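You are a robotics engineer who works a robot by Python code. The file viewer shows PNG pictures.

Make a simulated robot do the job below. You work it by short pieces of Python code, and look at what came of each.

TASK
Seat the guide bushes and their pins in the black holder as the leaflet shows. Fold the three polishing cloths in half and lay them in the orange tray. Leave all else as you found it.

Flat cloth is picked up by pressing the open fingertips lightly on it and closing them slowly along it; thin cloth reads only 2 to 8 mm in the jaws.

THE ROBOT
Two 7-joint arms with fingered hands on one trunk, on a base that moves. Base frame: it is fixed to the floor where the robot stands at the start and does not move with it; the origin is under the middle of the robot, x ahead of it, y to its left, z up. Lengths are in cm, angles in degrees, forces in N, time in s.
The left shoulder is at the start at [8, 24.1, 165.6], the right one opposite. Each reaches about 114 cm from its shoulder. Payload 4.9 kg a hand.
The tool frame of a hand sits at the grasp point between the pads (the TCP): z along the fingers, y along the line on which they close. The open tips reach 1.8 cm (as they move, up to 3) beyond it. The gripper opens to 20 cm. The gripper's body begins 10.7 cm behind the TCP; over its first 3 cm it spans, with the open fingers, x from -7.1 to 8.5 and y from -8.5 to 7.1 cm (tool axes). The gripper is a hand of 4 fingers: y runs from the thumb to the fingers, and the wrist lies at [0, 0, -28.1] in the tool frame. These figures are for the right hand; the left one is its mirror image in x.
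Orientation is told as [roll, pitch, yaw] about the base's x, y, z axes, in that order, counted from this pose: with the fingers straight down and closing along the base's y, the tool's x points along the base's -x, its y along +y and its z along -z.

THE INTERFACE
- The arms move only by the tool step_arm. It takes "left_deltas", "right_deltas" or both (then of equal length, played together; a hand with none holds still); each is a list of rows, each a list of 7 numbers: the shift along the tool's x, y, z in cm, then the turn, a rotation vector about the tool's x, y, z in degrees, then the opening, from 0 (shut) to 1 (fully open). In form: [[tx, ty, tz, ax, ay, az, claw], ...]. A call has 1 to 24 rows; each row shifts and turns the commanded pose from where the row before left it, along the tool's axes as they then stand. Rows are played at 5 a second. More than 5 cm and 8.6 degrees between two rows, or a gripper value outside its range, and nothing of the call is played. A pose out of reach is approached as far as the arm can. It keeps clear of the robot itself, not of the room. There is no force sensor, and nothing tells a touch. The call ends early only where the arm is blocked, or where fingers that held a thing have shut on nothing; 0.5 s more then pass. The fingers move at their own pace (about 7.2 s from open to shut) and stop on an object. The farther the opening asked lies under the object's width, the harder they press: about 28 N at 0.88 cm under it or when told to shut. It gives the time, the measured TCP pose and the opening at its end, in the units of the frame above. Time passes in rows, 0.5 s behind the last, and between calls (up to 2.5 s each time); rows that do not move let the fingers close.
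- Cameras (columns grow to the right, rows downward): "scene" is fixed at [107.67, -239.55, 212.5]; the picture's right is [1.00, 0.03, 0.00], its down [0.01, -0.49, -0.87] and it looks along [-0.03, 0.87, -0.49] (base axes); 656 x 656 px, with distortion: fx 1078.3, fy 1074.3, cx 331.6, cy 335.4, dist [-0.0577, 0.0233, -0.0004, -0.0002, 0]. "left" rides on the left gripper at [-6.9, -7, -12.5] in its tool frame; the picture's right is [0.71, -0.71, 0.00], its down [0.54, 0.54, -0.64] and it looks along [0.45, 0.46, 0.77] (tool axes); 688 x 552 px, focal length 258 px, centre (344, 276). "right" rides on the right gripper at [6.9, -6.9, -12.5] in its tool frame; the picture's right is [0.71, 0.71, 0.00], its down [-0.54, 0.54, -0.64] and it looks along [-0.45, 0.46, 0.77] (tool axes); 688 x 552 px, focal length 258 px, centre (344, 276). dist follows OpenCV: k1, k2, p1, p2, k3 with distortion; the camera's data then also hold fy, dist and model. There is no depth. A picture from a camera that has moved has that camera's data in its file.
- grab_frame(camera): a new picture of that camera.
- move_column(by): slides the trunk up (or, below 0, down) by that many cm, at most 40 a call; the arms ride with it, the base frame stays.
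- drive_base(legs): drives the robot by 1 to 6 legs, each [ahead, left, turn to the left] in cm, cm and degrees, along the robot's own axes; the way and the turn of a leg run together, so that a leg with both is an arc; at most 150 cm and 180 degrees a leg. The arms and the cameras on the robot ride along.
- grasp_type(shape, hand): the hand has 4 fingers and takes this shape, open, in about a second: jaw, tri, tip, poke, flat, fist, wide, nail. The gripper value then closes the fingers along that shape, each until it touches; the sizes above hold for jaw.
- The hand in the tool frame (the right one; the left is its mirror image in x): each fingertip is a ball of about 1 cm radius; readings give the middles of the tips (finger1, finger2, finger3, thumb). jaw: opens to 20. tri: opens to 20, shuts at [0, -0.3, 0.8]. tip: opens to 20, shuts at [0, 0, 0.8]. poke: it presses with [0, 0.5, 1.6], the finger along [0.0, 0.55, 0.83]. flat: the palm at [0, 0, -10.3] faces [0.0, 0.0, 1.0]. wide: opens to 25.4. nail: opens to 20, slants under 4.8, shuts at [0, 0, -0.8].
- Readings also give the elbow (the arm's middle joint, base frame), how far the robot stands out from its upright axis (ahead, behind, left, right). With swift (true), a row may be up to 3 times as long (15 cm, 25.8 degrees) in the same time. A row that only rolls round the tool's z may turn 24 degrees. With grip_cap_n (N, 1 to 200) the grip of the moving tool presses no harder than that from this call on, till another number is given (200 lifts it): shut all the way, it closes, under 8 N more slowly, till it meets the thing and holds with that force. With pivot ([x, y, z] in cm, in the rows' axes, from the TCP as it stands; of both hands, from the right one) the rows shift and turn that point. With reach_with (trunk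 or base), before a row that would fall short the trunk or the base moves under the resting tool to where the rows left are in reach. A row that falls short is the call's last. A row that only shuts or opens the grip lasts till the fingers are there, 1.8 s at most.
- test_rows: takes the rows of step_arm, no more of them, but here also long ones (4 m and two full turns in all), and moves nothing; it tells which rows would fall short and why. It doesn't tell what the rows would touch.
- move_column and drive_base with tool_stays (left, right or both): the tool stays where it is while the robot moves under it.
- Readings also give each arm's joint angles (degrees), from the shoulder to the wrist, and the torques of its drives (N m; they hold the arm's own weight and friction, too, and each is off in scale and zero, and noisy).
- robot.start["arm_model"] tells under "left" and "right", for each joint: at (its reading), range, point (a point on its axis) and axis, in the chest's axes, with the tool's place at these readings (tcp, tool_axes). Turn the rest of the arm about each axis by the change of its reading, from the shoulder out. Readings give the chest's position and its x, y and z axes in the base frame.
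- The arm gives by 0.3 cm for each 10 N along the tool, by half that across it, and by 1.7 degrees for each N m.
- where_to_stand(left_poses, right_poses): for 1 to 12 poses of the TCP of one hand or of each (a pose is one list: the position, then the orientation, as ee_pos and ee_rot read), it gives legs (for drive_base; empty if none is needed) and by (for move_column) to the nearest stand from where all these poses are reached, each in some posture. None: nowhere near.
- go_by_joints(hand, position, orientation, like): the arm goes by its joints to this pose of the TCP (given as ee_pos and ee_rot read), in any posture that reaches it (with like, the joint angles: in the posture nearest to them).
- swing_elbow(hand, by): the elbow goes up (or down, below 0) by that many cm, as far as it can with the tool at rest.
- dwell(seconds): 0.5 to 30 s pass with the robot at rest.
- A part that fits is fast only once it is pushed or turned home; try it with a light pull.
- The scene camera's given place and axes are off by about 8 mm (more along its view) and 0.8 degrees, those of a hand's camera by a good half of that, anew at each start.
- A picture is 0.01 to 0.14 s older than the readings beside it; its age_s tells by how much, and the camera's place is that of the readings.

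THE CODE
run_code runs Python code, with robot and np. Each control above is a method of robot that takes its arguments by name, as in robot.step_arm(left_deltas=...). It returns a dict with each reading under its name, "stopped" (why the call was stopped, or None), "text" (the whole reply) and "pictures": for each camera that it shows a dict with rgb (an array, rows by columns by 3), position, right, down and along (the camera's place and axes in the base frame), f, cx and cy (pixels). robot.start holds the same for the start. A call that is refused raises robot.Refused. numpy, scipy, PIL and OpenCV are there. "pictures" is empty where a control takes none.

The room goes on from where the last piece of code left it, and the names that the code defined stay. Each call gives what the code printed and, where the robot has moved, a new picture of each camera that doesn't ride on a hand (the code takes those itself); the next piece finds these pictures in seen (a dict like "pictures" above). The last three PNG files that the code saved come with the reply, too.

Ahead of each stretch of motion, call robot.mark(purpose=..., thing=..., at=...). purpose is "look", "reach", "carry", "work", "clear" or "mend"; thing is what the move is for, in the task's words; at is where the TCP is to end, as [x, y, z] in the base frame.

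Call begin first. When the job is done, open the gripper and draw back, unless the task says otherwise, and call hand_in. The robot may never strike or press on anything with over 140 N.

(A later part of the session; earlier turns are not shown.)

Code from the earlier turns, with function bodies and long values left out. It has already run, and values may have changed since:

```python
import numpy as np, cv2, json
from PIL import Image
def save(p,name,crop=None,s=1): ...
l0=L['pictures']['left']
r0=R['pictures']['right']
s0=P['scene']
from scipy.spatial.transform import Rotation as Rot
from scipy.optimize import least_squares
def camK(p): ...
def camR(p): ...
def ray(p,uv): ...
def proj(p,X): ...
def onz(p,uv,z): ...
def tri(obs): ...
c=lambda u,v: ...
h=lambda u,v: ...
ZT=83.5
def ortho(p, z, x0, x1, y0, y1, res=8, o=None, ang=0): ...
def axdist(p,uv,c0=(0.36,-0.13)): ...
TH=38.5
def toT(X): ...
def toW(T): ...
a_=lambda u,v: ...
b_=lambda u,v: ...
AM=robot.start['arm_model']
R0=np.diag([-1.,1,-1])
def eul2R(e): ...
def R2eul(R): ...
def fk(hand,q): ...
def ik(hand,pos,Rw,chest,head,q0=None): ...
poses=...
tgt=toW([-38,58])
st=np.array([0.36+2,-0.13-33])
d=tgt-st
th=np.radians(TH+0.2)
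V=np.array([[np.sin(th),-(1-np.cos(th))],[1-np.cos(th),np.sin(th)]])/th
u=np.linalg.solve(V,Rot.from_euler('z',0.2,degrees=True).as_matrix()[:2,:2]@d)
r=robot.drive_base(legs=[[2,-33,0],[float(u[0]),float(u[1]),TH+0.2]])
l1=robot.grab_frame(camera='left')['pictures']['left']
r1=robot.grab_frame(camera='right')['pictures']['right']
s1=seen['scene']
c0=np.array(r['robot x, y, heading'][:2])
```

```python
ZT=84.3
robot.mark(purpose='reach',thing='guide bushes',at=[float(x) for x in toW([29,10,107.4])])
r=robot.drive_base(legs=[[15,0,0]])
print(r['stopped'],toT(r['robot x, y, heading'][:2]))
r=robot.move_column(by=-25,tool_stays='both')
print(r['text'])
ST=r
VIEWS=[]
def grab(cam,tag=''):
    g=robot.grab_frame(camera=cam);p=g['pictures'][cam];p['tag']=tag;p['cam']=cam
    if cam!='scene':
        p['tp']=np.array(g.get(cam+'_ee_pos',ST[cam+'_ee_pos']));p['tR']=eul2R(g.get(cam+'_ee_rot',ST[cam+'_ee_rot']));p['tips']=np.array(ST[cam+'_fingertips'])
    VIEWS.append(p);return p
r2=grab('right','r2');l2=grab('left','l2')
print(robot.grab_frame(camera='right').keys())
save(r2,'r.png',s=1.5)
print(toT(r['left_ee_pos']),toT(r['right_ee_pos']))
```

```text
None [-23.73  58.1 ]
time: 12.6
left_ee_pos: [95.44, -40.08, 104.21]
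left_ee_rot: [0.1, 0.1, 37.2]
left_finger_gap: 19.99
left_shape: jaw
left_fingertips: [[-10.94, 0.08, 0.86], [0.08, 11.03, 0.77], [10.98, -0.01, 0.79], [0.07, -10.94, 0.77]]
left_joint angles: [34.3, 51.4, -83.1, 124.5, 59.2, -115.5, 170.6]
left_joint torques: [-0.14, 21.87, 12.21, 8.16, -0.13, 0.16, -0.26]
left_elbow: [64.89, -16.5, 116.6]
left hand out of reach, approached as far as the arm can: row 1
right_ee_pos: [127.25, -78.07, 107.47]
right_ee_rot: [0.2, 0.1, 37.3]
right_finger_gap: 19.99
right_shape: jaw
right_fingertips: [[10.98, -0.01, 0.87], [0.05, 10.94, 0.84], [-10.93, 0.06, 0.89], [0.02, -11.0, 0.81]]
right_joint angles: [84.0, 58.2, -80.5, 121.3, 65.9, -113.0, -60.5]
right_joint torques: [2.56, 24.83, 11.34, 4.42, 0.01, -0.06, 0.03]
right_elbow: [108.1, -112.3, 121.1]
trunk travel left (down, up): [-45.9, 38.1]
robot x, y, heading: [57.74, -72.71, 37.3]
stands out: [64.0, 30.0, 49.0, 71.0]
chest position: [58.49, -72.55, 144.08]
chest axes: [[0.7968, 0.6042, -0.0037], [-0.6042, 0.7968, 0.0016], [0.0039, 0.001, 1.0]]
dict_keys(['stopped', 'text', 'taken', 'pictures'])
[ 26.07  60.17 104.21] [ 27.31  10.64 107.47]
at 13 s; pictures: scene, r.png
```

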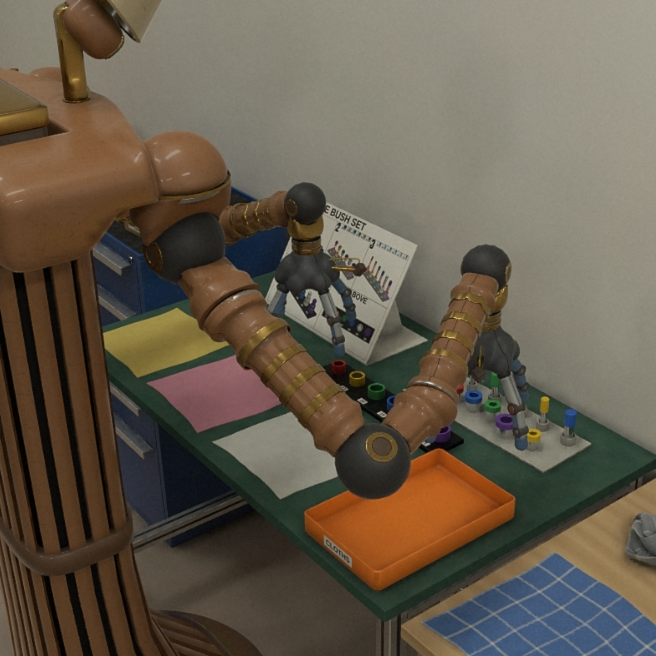

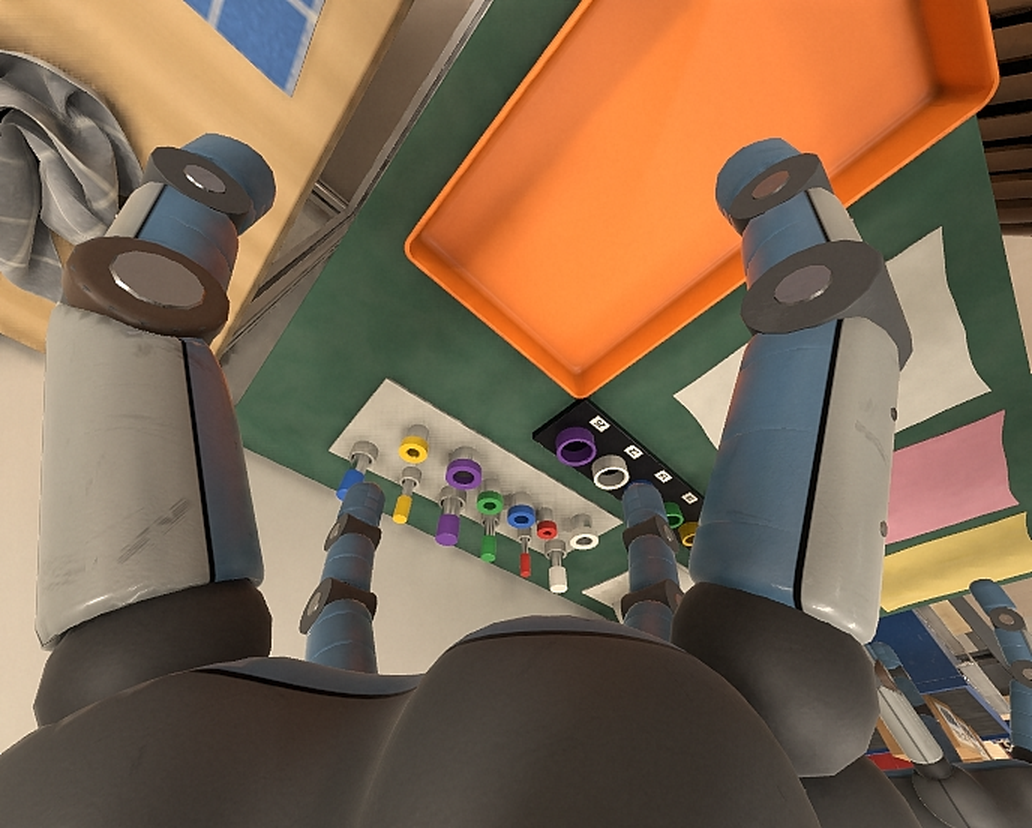

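```python
from scipy.spatial.transform import Slerp
RT=Rot.from_euler('z',TH,degrees=True).as_matrix()
def Rz(d): return Rot.from_euler('z',d,degrees=True).as_matrix()
def Ry(d): return Rot.from_euler('y',d,degrees=True).as_matrix()
def Rx(d): return Rot.from_euler('x',d,degrees=True).as_matrix()
def ori(yaw,tilt=0,tdir=0):  # table-frame orientation; tilt: fingers lean toward heading tdir
    return Rz(tdir)@Ry(-tilt)@Rz(-tdir)@Rz(yaw)@R0
def pose(hand):
    return toT(ST[hand+'_ee_pos']),RT.T@eul2R(ST[hand+'_ee_rot'])
GR={'left':1.0,'right':1.0}
def dense(wps,blend):
    # wps: list of (p,R); rounded corners
    P_=[np.array(w[0],float) for w in wps];Rs=Rot.from_matrix([w[1] for w in wps]);n=len(wps)
    sl=Slerp(np.arange(n),Rs);ps=[];us=[]
    def lin(u):
        i=min(int(u),n-2);return P_[i]+(P_[i+1]-P_[i])*(u-i)
    cut=[(0,0)]*n
    for i in range(1,n-1):
        bl=blend[i-1] if hasattr(blend,'__len__') else blend
        l0_=np.linalg.norm(P_[i]-P_[i-1])+1e-6;l1_=np.linalg.norm(P_[i+1]-P_[i])+1e-6
        cut[i]=(min(bl/l0_,.5 if i>1 else .95),min(bl/l1_,.5 if i<n-2 else .95))
    for i in range(n-1):
        for u in np.linspace(i+cut[i][1],i+1-cut[i+1][0],30): ps.append(lin(u));us.append(u)
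        if i<n-2:
            u0=i+1-cut[i+1][0];u1=i+1+cut[i+1][1]
            for t in np.linspace(0,1,30):
                ps.append((1-t)**2*lin(u0)+2*t*(1-t)*P_[i+1]+t*t*lin(u1));us.append((1-t)**2*u0+2*t*(1-t)*(i+1)+t*t*u1)
    return np.array(ps),np.clip(np.array(us),0,n-1),sl
def plan(hand,wps,v=4.0,w=7.0,blend=3,N=None,start=None):
    p0,Ra=pose(hand) if start is None else start
    full=[(p0,Ra)]
    for x in wps: full.append((x[0],full[-1][1] if x[1] is None else x[1]))
    ps,us,sl=dense(full,blend);Rs=sl(us)
    dp=np.linalg.norm(np.diff(ps,axis=0),axis=1);da=np.degrees((Rs[:-1].inv()*Rs[1:]).magnitude())
    s=np.r_[0,np.cumsum(np.maximum(dp/v,da/w)+1e-9)]
    n=max(1,int(np.ceil(s[-1]+(1.0 if s[-1]>1.5 else 0))))
    if N is not None: n=max(n,N)
    wt=np.ones(n)
    if n>=3: wt[0]=.55;wt[-1]=.45
    sk=np.cumsum(wt)/wt.sum()*s[-1]
    pk=np.stack([np.interp(sk,s,ps[:,i]) for i in range(3)],1);uk=np.interp(sk,s,us)
    return [(p0,Ra)]+list(zip(pk,sl(uk).as_matrix())),uk
def torows(seq,g):
    rows=[]
    for i in range(1,len(seq)):
        (pa,Ra),(pb,Rb)=seq[i-1],seq[i]
        rows.append([float(x) for x in np.r_[Ra.T@(pb-pa),np.degrees(Rot.from_matrix(Ra.T@Rb).as_rotvec()),g[i-1]]])
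    return rows
def mkrows(hand,wps,N=None,**k):
    # waypoint: (p,R[,opening cm]); the opening is asked for on the stretch that leads to it
    seq,uk=plan(hand,wps,N=N,**k);g=[];cur=GR[hand];gs=[]
    for x in wps:
        if len(x)>2 and x[2] is not None: cur=x[2]/20
        gs.append(cur)
    for u in uk: g.append(gs[min(max(int(np.ceil(u-1e-6))-1,0),len(gs)-1)])
    return torows(seq,g)
def status(hands=('right',)):
    for hd in hands:
        p,R=pose(hd)
        print(f"t={ST['time']} {hd} T={p} eul={R2eul(R)} gap={ST[hd+'_finger_gap']} q={ST[hd+'_joint angles']} stop={ST['stopped']}")
    for ln in ST['text'].split('\n'):
        if ':' not in ln or 'reach' in ln or 'block' in ln or 'stop' in ln: print('  !',ln)
def step(rows,**kw):
    global ST
    n=len(next(iter(rows.values())))
    nch=int(np.ceil(n/24));sz=int(np.ceil(n/nch))
    for i in range(0,n,sz):
        ST=robot.step_arm(**{hd+'_deltas':rw[i:i+sz] for hd,rw in rows.items()},**kw)
        for hd,rw in rows.items(): GR[hd]=rw[i:i+sz][-1][6]
        if ST['stopped'] or 'out of reach' in ST['text']: break
    status(list(rows))
def go(right=None,left=None,N=None,test=False,cap=None,**k):
    W={hd:x for hd,x in (('left',left),('right',right)) if x is not None}
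    n=max(len(mkrows(hd,x,N=N,**k)) for hd,x in W.items())
    rows={hd:mkrows(hd,x,N=n,**k) for hd,x in W.items()}
    if test:
        print(n,'rows',robot.test_rows(**{hd+'_deltas':rw[:24] for hd,rw in rows.items()})['text']);return
    step(rows,**({} if cap is None else {'grip_cap_n':cap}))
def mark(purpose,thing,T): robot.mark(purpose=purpose,thing=thing,at=[round(float(x),1) for x in toW(T)])
RD=ori(-45)
Lp=[((20,92,103),ori(-140,25,-5),20)]
Rp=[((40,27,100),RD,12)]
go(right=Rp,left=Lp,test=True,w=7)
```

```text
21 rows left hand would fall short: row 14, 15, 16, 17, 18, 19, 20, 21 (row 14: joint 4 at its end (1 is at the shoulder); short by 1.7 cm and 7.0 degrees; the last pose is in reach with the trunk moved by 5.0 cm; with reach_with the robot looks for a place from which the rows are in reach)
left fingertips at the last pose, as now bent (base frame): [[69.5, -29.1, 99.0], [81.2, -21.3, 105.5], [72.7, -8.3, 105.5], [60.9, -16.1, 98.9]]
right fingertips at the last pose, as now bent (base frame): [[116.1, -56.1, 99.3], [128.2, -46.5, 99.3], [137.7, -58.6, 99.3], [125.7, -68.3, 99.3]]
at 13 s; pictures: scene
```

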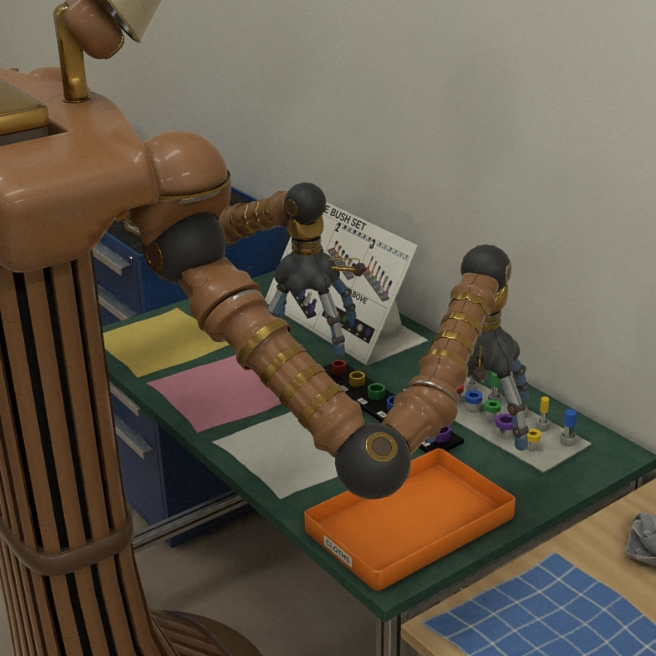

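```python
Lp=[((27,94,100),ori(-140,22,-5),20)]
go(right=Rp,left=Lp,test=True,w=7)
```

```text
21 rows every row is in reach
left fingertips at the last pose, as now bent (base frame): [[73.5, -23.3, 96.3], [85.6, -15.3, 102.2], [77.0, -2.3, 102.2], [65.0, -10.3, 96.3]]
right fingertips at the last pose, as now bent (base frame): [[116.1, -56.1, 99.3], [128.2, -46.5, 99.3], [137.7, -58.6, 99.3], [125.7, -68.3, 99.3]]
at 13 s; pictures: scene
```

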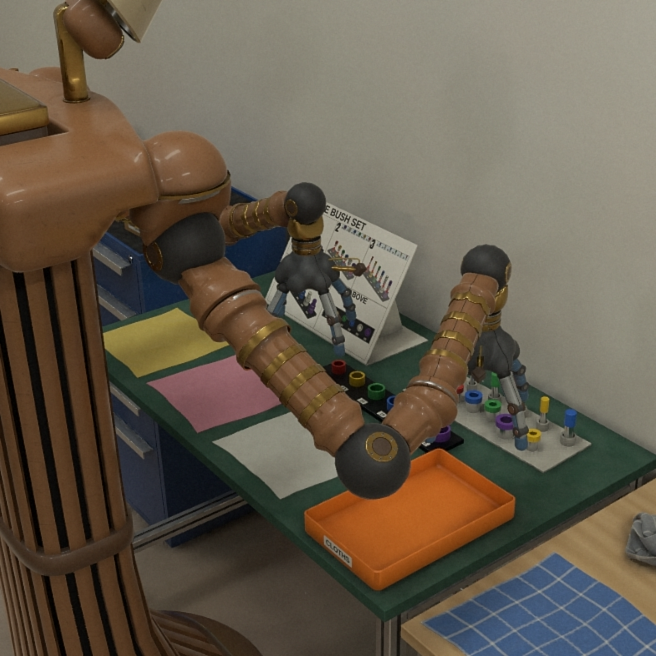

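```python
mark('reach','purple guide bush',(40,27,100))
go(right=Rp,left=Lp,w=7)
r3=grab('right','r3');l3=grab('left','l3')
def up(p,name,s=1.5,crop=None):
    a=p['rgb'] if isinstance(p,dict) else p
    im=Image.fromarray(a)
    if crop: im=im.crop(crop)
    im=im.resize((int(im.width*s),int(im.height*s)),Image.LANCZOS).rotate(180);im.save(name)
up(l3,'l.png',2);save(r3,'r.png',s=2)
print(ST['right_fingertips'])
```

```text
t=17.9 left T=[26.98 94.09 99.97] eul=[  16.1   15.2 -137.8] gap=19.99 q=[76.5, 102.0, -129.4, 138.6, 39.9, -47.5, 33.4] stop=None
t=17.9 right T=[ 39.95  27.05 100.11] eul=[  0.    0.  -45.1] gap=11.95 q=[58.8, 63.8, -89.1, 106.4, 64.8, -97.7, -0.7] stop=None
[[6.91, -0.06, 0.86], [-0.04, 6.95, 0.77], [-6.95, 0.06, 0.84], [0.06, -6.99, 0.83]]
at 18 s; pictures: scene, l.png, r.png
```

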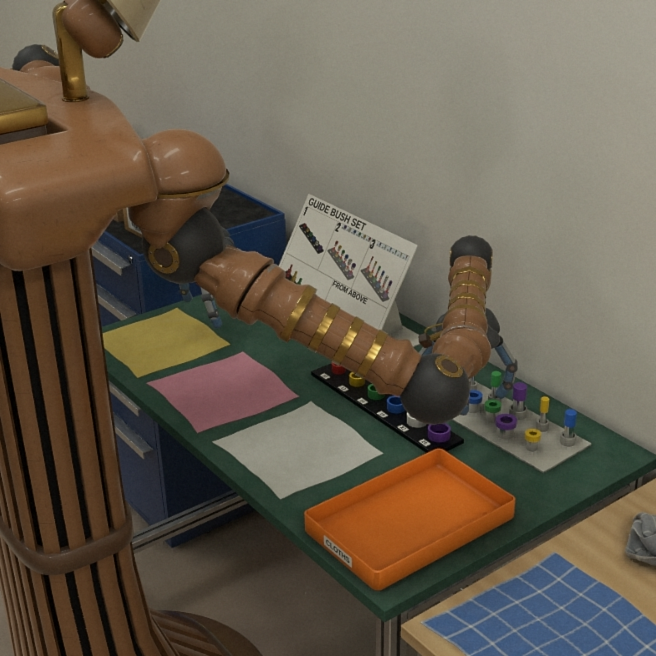

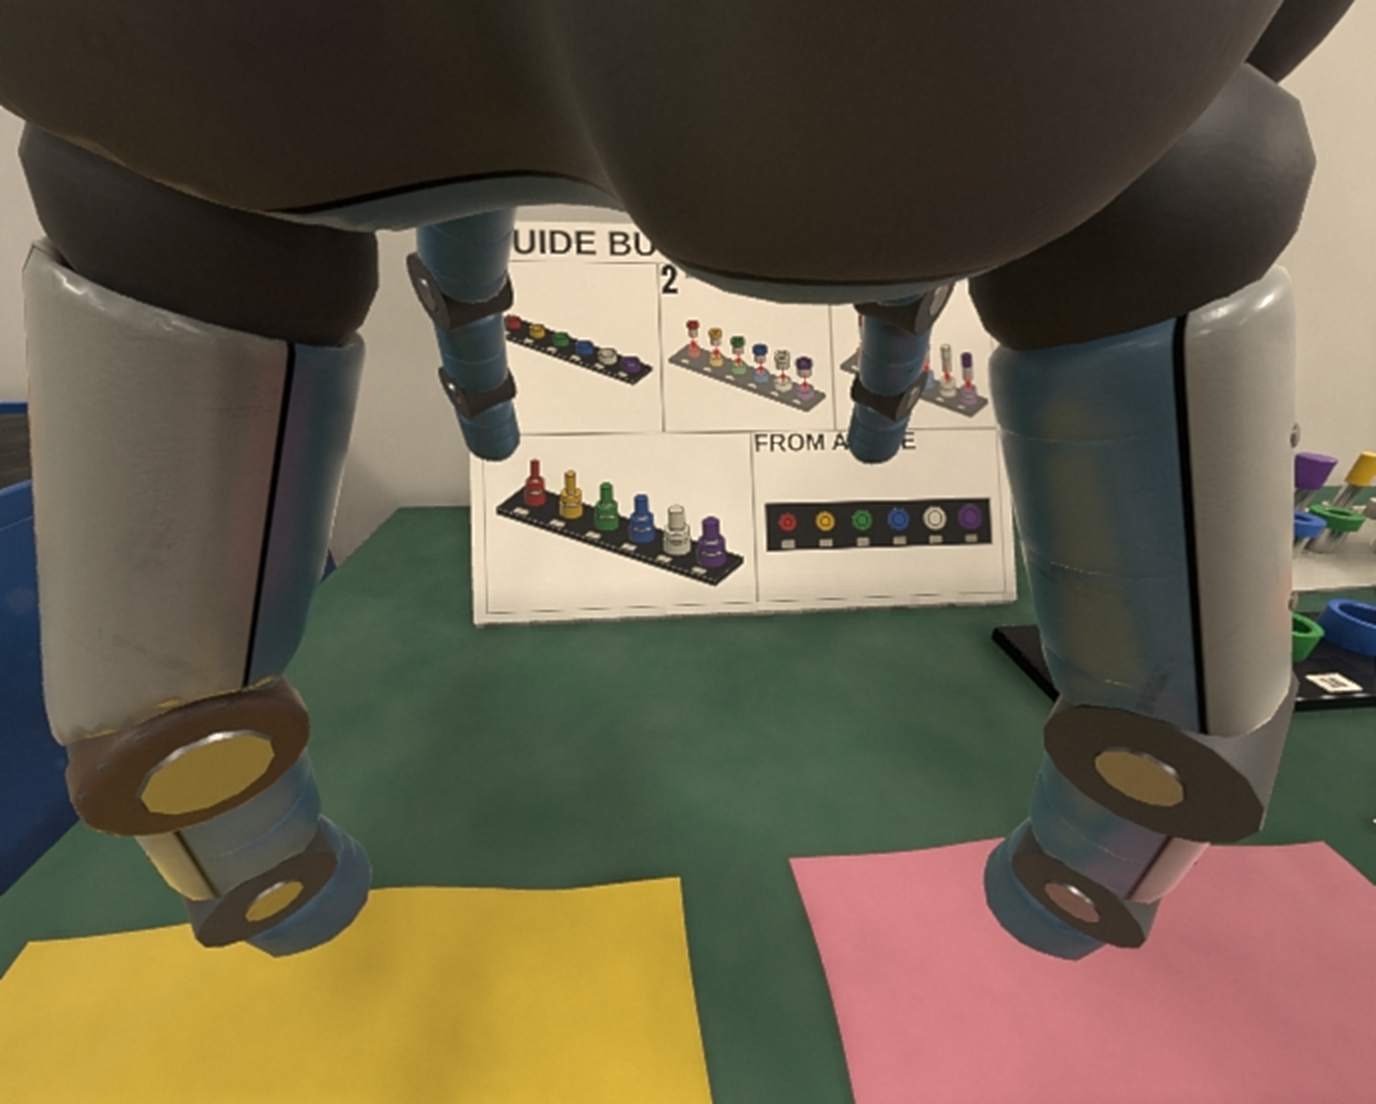

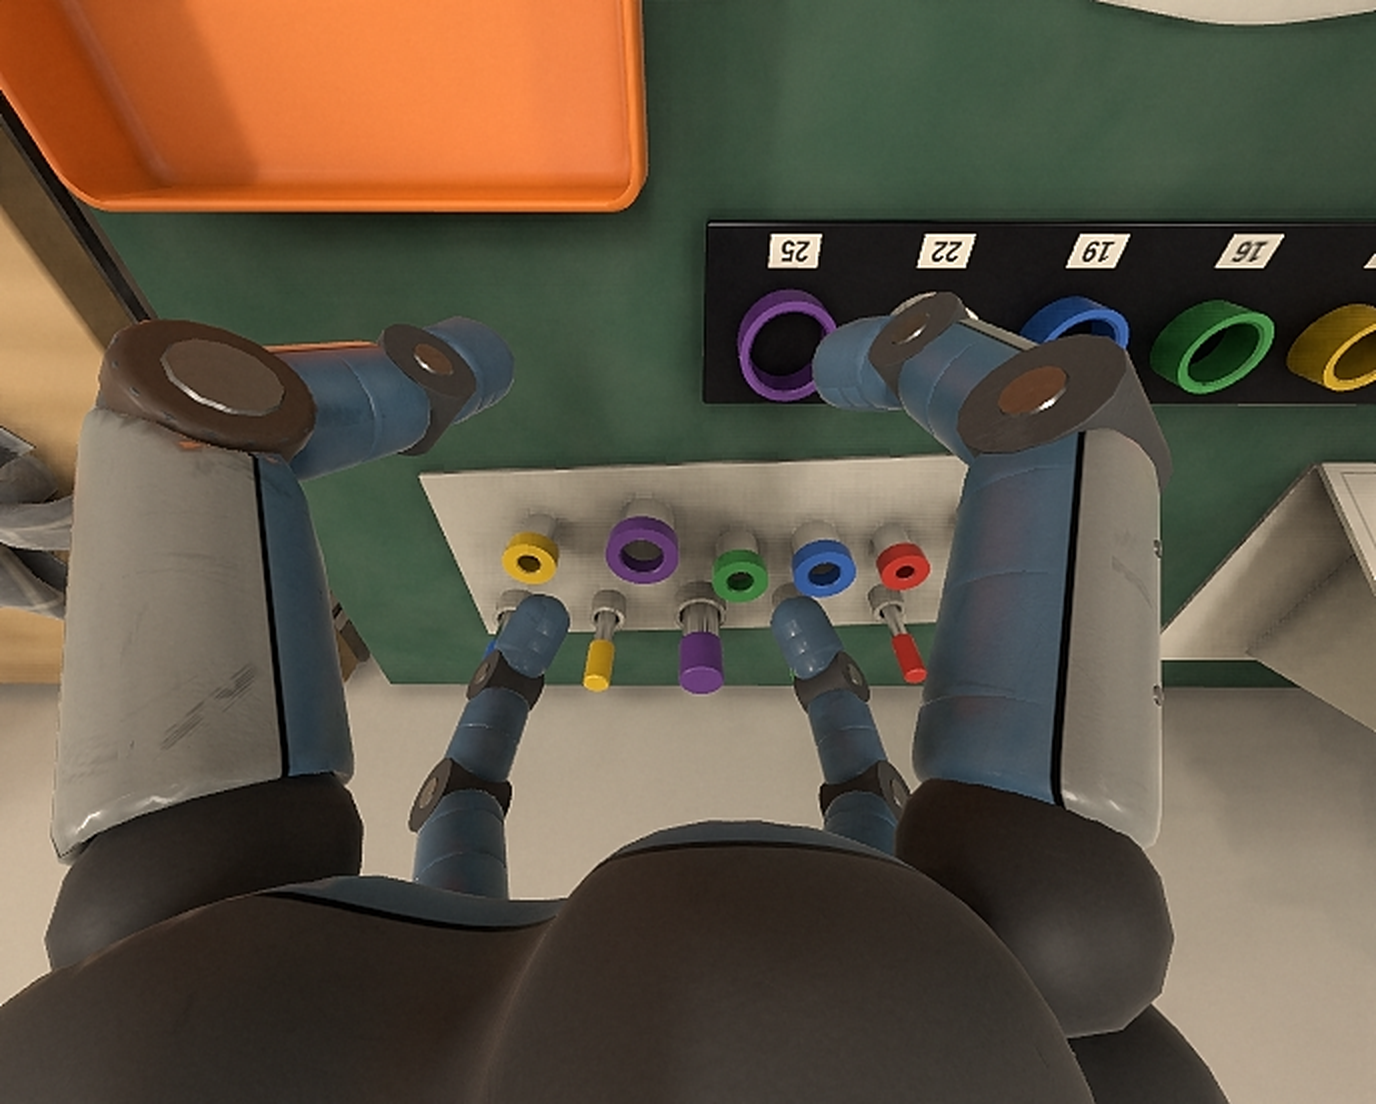

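```python
up(l3,'a.png',4.5,(170,230,460,450))
save(r3,'b.png',(200,220,490,360),5)
save(r2,'c.png',(210,240,480,410),5)
```

```text
at 18 s; pictures: a.png, b.png, c.png
```

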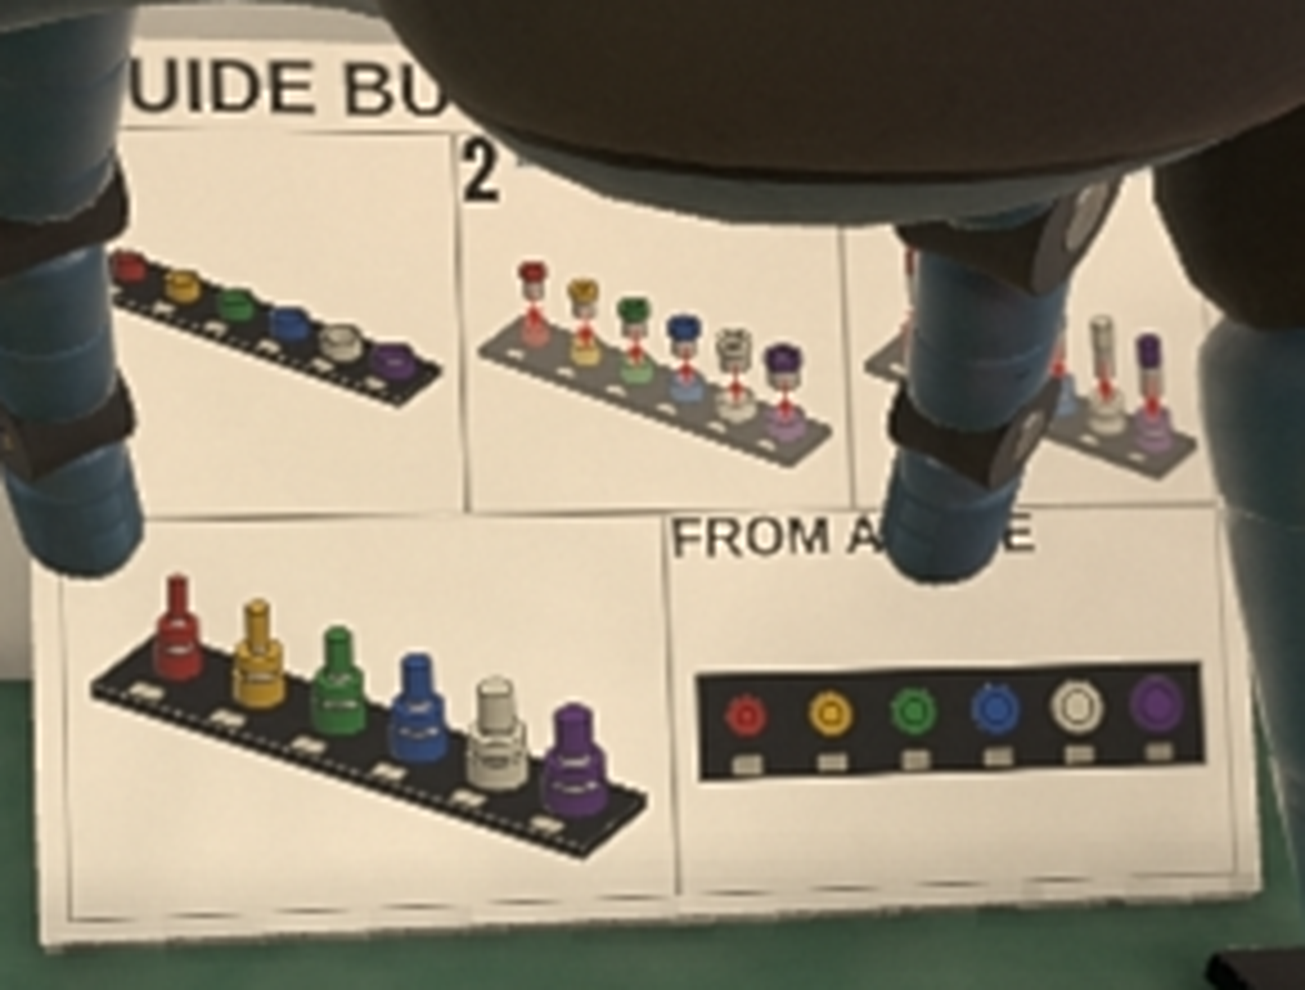

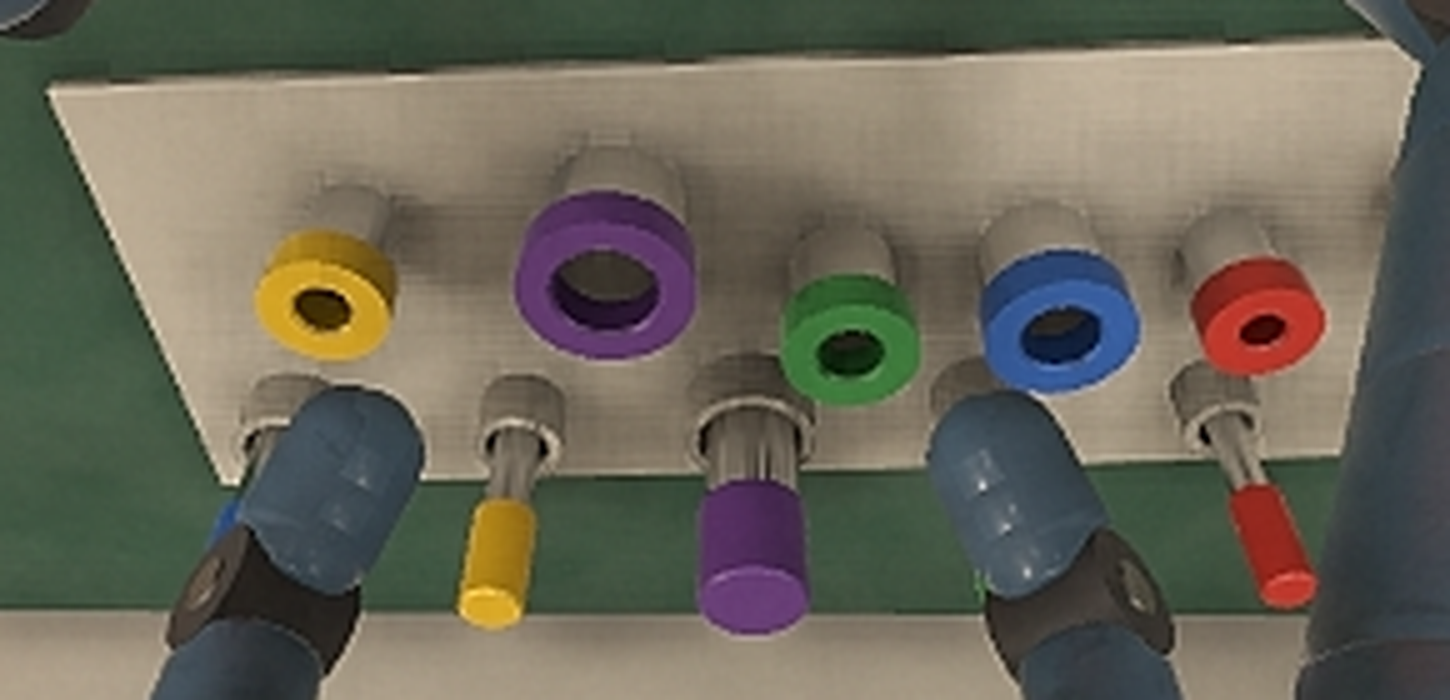

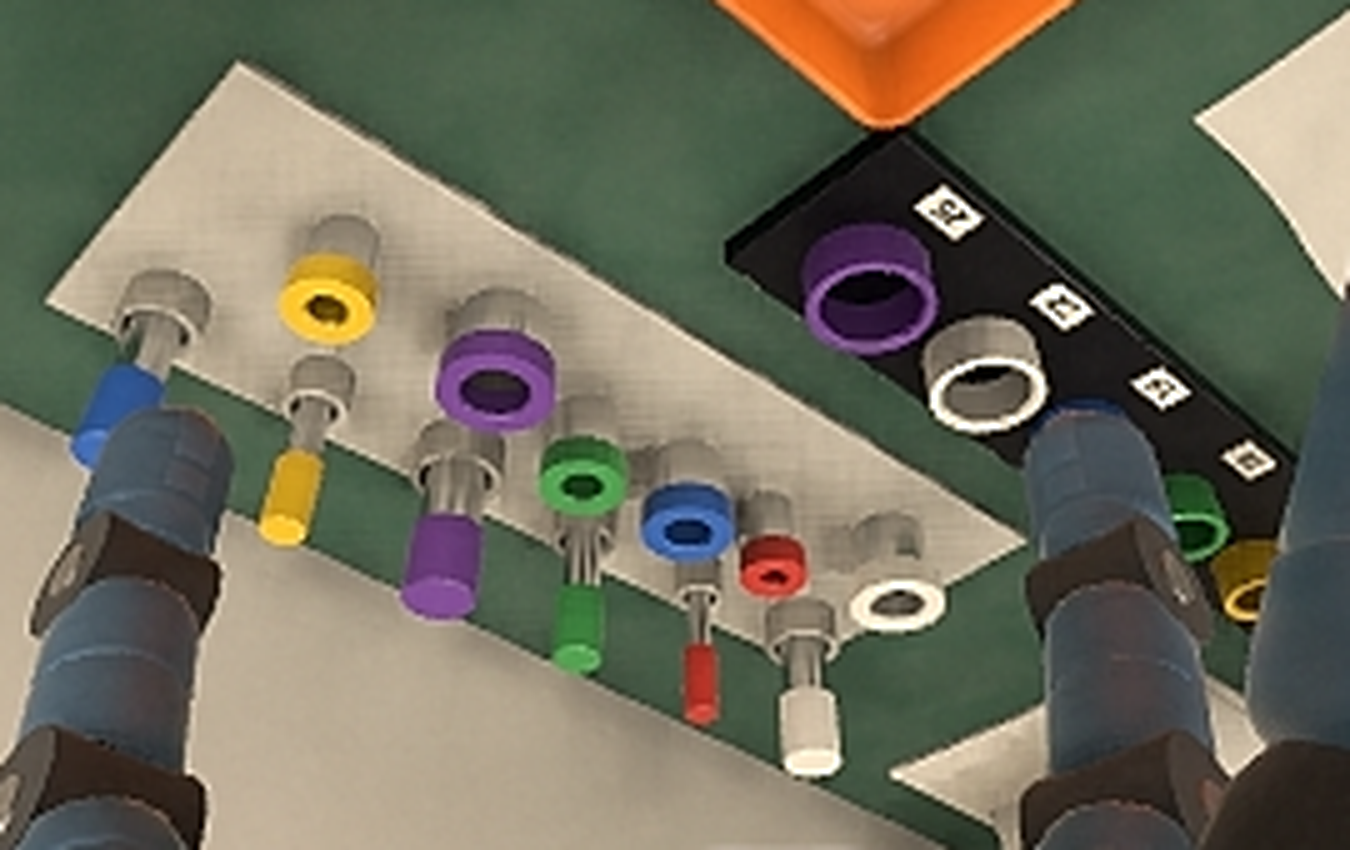

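```python
CAL={'right':np.zeros(6),'left':np.zeros(6)}
r1['cam']='right';r0['cam']='right';l0['cam']='left';l1['cam']='left'
def orthon(M):
    u,s,vt=np.linalg.svd(M);return u@vt
def camT(p,cal=None):
    if 'RT' not in p:
        p['RT']=RT.T@orthon(camR(p)).T;p['oT']=toT(p['position'])
    cal=CAL[p['cam']] if cal is None else cal
    return p['oT']+p['RT']@cal[3:],p['RT']@Rot.from_rotvec(np.radians(cal[:3])).as_matrix()
def pj(p,X,cal=None,cp=None):
    o,R=camT(p,cal) if cp is None else cp
    Xc=(np.array(X,float)-o)@R
    return np.stack([p['cx']+p['f']*Xc[...,0]/Xc[...,2],p['cy']+p['f']*Xc[...,1]/Xc[...,2]],-1)
def bp(p,uv,z):
    o,R=camT(p);v=R@np.array([(uv[0]-p['cx'])/p['f'],(uv[1]-p['cy'])/p['f'],1]);return o+v*(z-o[2])/v[2]
f3=lambda u,v:(200+u/5,220+v/5);f2=lambda u,v:(210+u/5,240+v/5);hh=lambda u,v:(u/2,v/2)
OB=[]
for n,uv in dict(By=(324,309),Bp=(605,288),Bg=(850,352),Bb=(1061,337),Br=(1262,328),Py=(491,607),Pp=(753,599),Pr=(1287,587),m1=(48,90)).items(): OB.append((r3,n,f3(*uv),1))
for n,uv in dict(Sp=(787,352),Sg=(1226,352),L25=(795,250.5),L22=(946,250.5),L19=(1098,250.5),L16=(1249,250.5)).items(): OB.append((r3,n,hh(*uv),1))
for n,uv in dict(By=(325,308),Bp=(494,389),Bg=(582,484),Bb=(686,530),Br=(773,575),Bw=(897,603),Py=(283,529),Pp=(438,596),Pg=(576,658),Pr=(701,715),Pw=(811,760),m1=(238,61),m2=(45,303),m3=(1026,544),Sp=(871,306),Sw=(988,392),L25=(949,212),L22=(1061,306),L19=(1161,386),L16=(1248,461)).items(): OB.append((r2,n,f2(*uv),1))
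for n,uv in dict(Pp=(383,578),Pg=(423,593),Pr=(459,605),Pw=(492,617),Bp=(395,526),Bg=(422,548),Bb=(452,559),Br=(477,569),Bw=(513,577),Sp=(491,505),Sw=(527,524),Sg=(587,559),L25=(512,482),L22=(546,503),L19=(577,522),L16=(605,539),m1=(322,447),m2=(279,501),m3=(552,558)).items(): OB.append((r1,n,h(*uv),.4))
names=sorted({o[1] for o in OB})
X0={n:bp(*[(o[0],o[2]) for o in OB if o[1]==n][0],88) for n in names}
def tipT(p,i): return toT(p['tp']+p['tR']@p['tips'][i])
print(pj(r3,[tipT(r3,i) for i in range(4)]),f3(357,452),f3(993,455))
def res(x):
    cal=x[:6];X=x[6:].reshape(-1,3);out=[]
    for p,n,uv,w in OB: out.append(w*(pj(p,X[names.index(n)],cal)-uv)/0.4)
    out.append(cal[:3]/0.5);out.append(cal[3:]/0.4)
    return np.concatenate(out)
sol=least_squares(res,np.r_[np.zeros(6),np.concatenate([X0[n] for n in names])])
print(sol.x[:6],np.sqrt(np.mean(sol.fun**2)),np.sqrt(np.diag(np.linalg.inv(sol.jac.T@sol.jac)))[:6])
for n,X in zip(names,sol.x[6:].reshape(-1,3)): print(n,X)
print(pj(r3,[tipT(r3,i) for i in range(4)],sol.x[:6]))
PT=dict(zip(names,sol.x[6:].reshape(-1,3)))
```

```text
[[439.78 184.29]
 [409.74 313.79]
 [281.65 313.25]
 [251.21 183.4 ]] (271.4, 310.4) (398.6, 311.0)
[-0.54  0.14 -0.72  0.61 -0.24 -0.21] 0.3902618011624465 [0.16 0.29 0.24 0.18 0.32 0.34]
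Bb [51.6  36.12 88.98]
Bg [52.13 30.9  89.07]
Bp [50.17 24.84 88.99]
Br [51.21 41.   89.03]
Bw [48.99 46.6  88.98]
By [50.88 17.95 89.07]
L16 [34.25 52.49 86.15]
L19 [34.36 45.93 85.91]
L22 [34.41 39.04 86.06]
L25 [34.48 32.28 86.  ]
Pg [57.62 35.72 92.37]
Pp [57.52 28.56 92.64]
Pr [56.48 41.91 92.89]
Pw [56.83 49.36 92.35]
Py [57.85 21.81 92.73]
Sg [38.1  52.72 87.91]
Sp [38.28 32.14 88.05]
Sw [38.47 39.44 87.55]
m1 [47.05 10.95 85.28]
m2 [62.5  11.89 84.92]
m3 [45.46 52.7  84.8 ]
[[427.32 188.73]
 [399.84 314.76]
 [273.3  312.67]
 [240.99 185.38]]
at 18 s; pictures: none, as the robot has not moved
```

```python
CAL['right']=sol.x[:6].copy()
def tool2T(p,X): return toT(p['tp']+np.array(X,float)@p['tR'].T)
def joint(p,uv1,uv2,uv3,uv4):
    def f(x):
        r_,z,w=x
        return np.r_[pj(p,tool2T(p,[r_,-w,z]))-uv1,pj(p,tool2T(p,[w,r_,z]))-uv2,pj(p,tool2T(p,[-r_,-w,z]))-uv3]
    s=least_squares(f,[8,-3,1.2]);print(s.x,s.fun)
    s2=least_squares(lambda x:pj(p,tool2T(p,[s.x[2],-x[0],x[1]]))-uv4,[8,-3]);print('thumb',s2.x)
joint(r3,hh(916,325),hh(857,675),hh(480,672),hh(431,359))
joint(r3,hh(1031,390),hh(897,795),hh(428,792),hh(220,375))
joint(r2,h(771,184),h(668,533),h(335,531),h(205,178))
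joint(r2,h(803,284),h(669,606),h(313,606),h(155,279))
```

```text
[ 8.54 -1.1   1.12] [ 0.2   0.34  1.62  0.15  1.11 -0.58]
thumb [ 7.81 -1.98]
[ 8.92 -5.26  1.2 ] [ 0.83  1.42  3.3  -0.77  1.22 -1.89]
thumb [ 9.33 -5.72]
[10.79 -1.48  1.09] [ 0.47  0.63  0.68 -0.14 -0.35 -1.07]
thumb [10.85 -1.73]
[ 9.46 -5.39  1.02] [ 1.23  2.24  6.58 -0.96  3.11 -3.3 ]
thumb [ 9.53 -5.48]
at 18 s; pictures: none, as the robot has not moved
```

```python
from scipy.ndimage import map_coordinates, gaussian_filter
COL='rygbwp';DN=dict(zip(COL,[1.0,1.3,1.6,1.9,2.2,2.5]))
# finger model (r,z in the tool frame)
MCP=np.array([5.76,-11.1]);LK=[6.8,4.15,2.4]
_fc={}
def finger(rt,zt=0.8):
    key=(round(rt,2),round(zt,2))
    if key not in _fc:
        def ch(x):
            a=np.radians([x[0],x[0]-x[1],x[0]-2*x[1]]);P_=[MCP]
            for l,t in zip(LK,a): P_.append(P_[-1]+l*np.array([np.sin(t),np.cos(t)]))
            return np.array(P_)
        _fc[key]=ch(least_squares(lambda x:ch(x)[-1]-[rt,zt],[15,30]).x)
    return _fc[key]
print(finger(11),finger(6.95),finger(3.8))
def finger_spheres(tips,n=5):
    out=[]
    for t in tips:
        rt=np.hypot(t[0],t[1]);u=np.array(t[:2])/rt;F=finger(rt,t[2]);rad=[1.35,1.3,1.2,1.0]
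        for k in range(3):
            for s in np.linspace(0,1,n+1):
                q=F[k]*(1-s)+F[k+1]*s;out.append([u[0]*q[0],u[1]*q[0],q[1],rad[k]*(1-s)+rad[k+1]*s])
    return np.array(out)
def fmask(p,grow=2):
    if 'mask' in p: return p['mask']
    m=np.zeros(p['rgb'].shape[:2],np.uint8)
    if 'tips' in p:
        S=finger_spheres(p['tips'],8);C=tool2T(p,S[:,:3]);o,R=camT(p)
        for cc,rr in zip(C,S[:,3]):
            d=cc-o;D=np.linalg.norm(d);d/=D;e1=np.cross(d,[.3,.2,1]);e1/=np.linalg.norm(e1);e2=np.cross(d,e1)
            t=np.linspace(0,2*np.pi,20)[:,None];ring=cc+rr*D/np.sqrt(max(D*D-rr*rr,.1))*(np.cos(t)*e1+np.sin(t)*e2)
            if ((ring-o)@R[:,2]).min()<0.5: continue
            cv2.fillConvexPoly(m,cv2.convexHull(np.round(pj(p,ring)-.5).astype(np.int32)),1)
        m=cv2.dilate(m,np.ones((2*grow+1,)*2,np.uint8))
    p['mask']=m;return m
def cylpts(o,c,r_,z0,z1,kind,ax=None,n=36):
    # points on model edges. kind: 'sil' outline, 'top' whole rim, 'far'/'near' half rims at z1, 'side' lines
    d=o[:2]-c;D=np.linalg.norm(d);ph=np.arctan2(d[1],d[0]);al=np.arccos(min(r_/D,.999))
    def ring(t,z): return np.stack([c[0]+r_*np.cos(t),c[1]+r_*np.sin(t),np.full_like(t,z)],1),np.stack([-np.sin(t),np.cos(t),0*t],1)
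    def side():
        zs=np.linspace(z0,z1,max(3,int((z1-z0)*5)))[1:-1];P_=[];T_=[]
        for s in(-1,1):
            P_.append(np.stack([np.full_like(zs,c[0]+r_*np.cos(ph+s*al)),np.full_like(zs,c[1]+r_*np.sin(ph+s*al)),zs],1));T_.append(np.tile([0,0,1.],(len(zs),1)))
        return np.concatenate(P_),np.concatenate(T_)
    far=ph+np.linspace(al,2*np.pi-al,n//2);near=ph+np.linspace(-al,al,n//2)
    parts={'top':lambda:[ring(np.r_[far,near[1:-1]],z1)],'far':lambda:[ring(far,z1)],'near':lambda:[ring(near,z1)],'side':lambda:[side()],'bot':lambda:[ring(near,z0)],'sil':lambda:[ring(far,z1),ring(near,z0),side()]}[kind]()
    return np.concatenate([x[0] for x in parts]),np.concatenate([x[1] for x in parts])
def sample(p,uv):
    if 'fimg' not in p: p['fimg']=gaussian_filter(p['rgb'].astype(np.float32),(0.5,0.5,0))
    return np.stack([map_coordinates(p['fimg'][...,k],[uv[...,1]-.5,uv[...,0]-.5],order=1,mode='nearest') for k in range(3)],-1)
def findedge(p,uv,nrm,rng=2.5,usemask=True):
    s=np.arange(-rng-.5,rng+.51,.125);I=sample(p,uv[:,None]+nrm[:,None]*s[None,:,None])
    G=np.linalg.norm(I[:,8:]-I[:,:-8],axis=2);s2=s[4:-4]
    G=gaussian_filter(G,(0,2));k=np.argmax(G*np.exp(-.5*(s2/(rng*.9))**2),1)
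    for it in range(6):
        i=np.arange(len(k));kk=np.clip(k,1,len(s2)-2);k=kk+np.argmax(np.stack([G[i,kk-1],G[i,kk],G[i,kk+1]],1),1)-1
    ok=(k>0)&(k<len(s2)-1)&(G[np.arange(len(k)),k]>7)
    H,W=p['rgb'].shape[:2];ok&=(uv[:,0]>3)&(uv[:,0]<W-3)&(uv[:,1]>3)&(uv[:,1]<H-3)
    if usemask: ok&=fmask(p)[np.clip(uv[:,1].astype(int),0,H-1),np.clip(uv[:,0].astype(int),0,W-1)]==0
    return uv+nrm*s2[k][:,None],ok
def normals(p,P_,T_,cp):
    uv=pj(p,P_,cp=cp);t=pj(p,P_+.01*T_,cp=cp)-uv;t/=np.linalg.norm(t,axis=1,keepdims=True)+1e-12
    return uv,np.stack([t[:,1],-t[:,0]],1)
M={}
for k in COL:
    d=DN[k]
    M['BR'+k]=d/2+.9;M['Bh'+k]=d/2;M['SR'+k]=d/2+1.0;M['Sh'+k]=d/2+.6;M['PR'+k]=d/2+.1
    for t in 'BP':
        if t+k in PT: M[t+k+'a'],M[t+k+'b']=PT[t+k][:2]
M['Pba'],M['Pbb']=58.3,14.9
for i,k in enumerate(COL): M['S'+k+'a']=38.3-(5-i)*.05;M['S'+k+'b']=32.15+(5-i)*6.85
M.update(Bz=89.0,Bc=1.2,Sz=88.0,Sz0=86.0,Pz=92.6,Pc=3.0)
def edges(name,M,o):
    t,k=name[0],name[1];c=np.array([M[name+'a'],M[name+'b']])
    if t=='B': L_=[(M['BR'+k],M['Bz']-M['Bc'],M['Bz'],'sil'),(M['Bh'+k],0,M['Bz'],'top')]
    if t=='S': L_=[(M['SR'+k],M['Sz0'],M['Sz'],'sil'),(M['Sh'+k],0,M['Sz'],'top')]
    if t=='P': L_=[(M['PR'+k],M['Pz']-M['Pc'],M['Pz'],'sil')]
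    if t=='D': L_=[(M['BR'+k],M['Dz'+k]-M['Bc'],M['Dz'+k],'sil'),(M['Bh'+k],0,M['Dz'+k],'top')]
    E=[cylpts(o,c,*x) if x[3]!='sil' else cylpts_fixed(o,c,*x[:3]) for x in L_]
    return np.concatenate([e[0] for e in E]),np.concatenate([e[1] for e in E])
def cylpts_fixed(o,c,r_,z0,z1):
    P_,T_=cylpts(o,c,r_,0,1.6,'sil');P_[:,2]=z0+(z1-z0)*P_[:,2]/1.6;return P_,T_
def overlay(p,objs,name,crop,s=5,M_=None,extra=None):
    im=np.array(Image.fromarray(p['rgb']).crop(crop).resize(((crop[2]-crop[0])*s,(crop[3]-crop[1])*s),Image.BICUBIC))
    cp=viewcam(p)
    Ps=[edges(n,M_ or M,cp[0])[0] for n in objs]+([] if extra is None else [extra])
    for P_ in Ps:
        for u in pj(p,P_,cp=cp): cv2.circle(im,(int(((u[0]-crop[0])*s-.5)*16),int(((u[1]-crop[1])*s-.5)*16)),22,(0,255,255),-1,cv2.LINE_AA,4)
    Image.fromarray(im).save(name);return im
def viewcam(p,cal=None,sl=None):
    cal=CAL[p['cam']] if cal is None else cal
    sl=p.get('slack',np.zeros(6)) if sl is None else sl
    return camT(p,cal+sl)
ALL=[t+k for t in 'BPS' for k in COL]
overlay(r3,ALL,'a.png',(230,130,688,360),3);overlay(r2,ALL,'b.png',(210,240,480,410),5)
save(np.where(fmask(r3)[...,None]>0,r3['rgb']//2,r3['rgb']),'c.png',s=1.5)
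```

```text
[[  5.76 -11.1 ]
 [  9.68  -5.55]
 [ 10.97  -1.6 ]
 [ 11.     0.8 ]] [[  5.76 -11.1 ]
 [  9.    -5.12]
 [  8.54  -1.  ]
 [  6.95   0.8 ]] [[  5.76 -11.1 ]
 [  7.24  -4.46]
 [  5.76  -0.59]
 [  3.8    0.8 ]]
at 18 s; pictures: a.png, b.png, c.png
```

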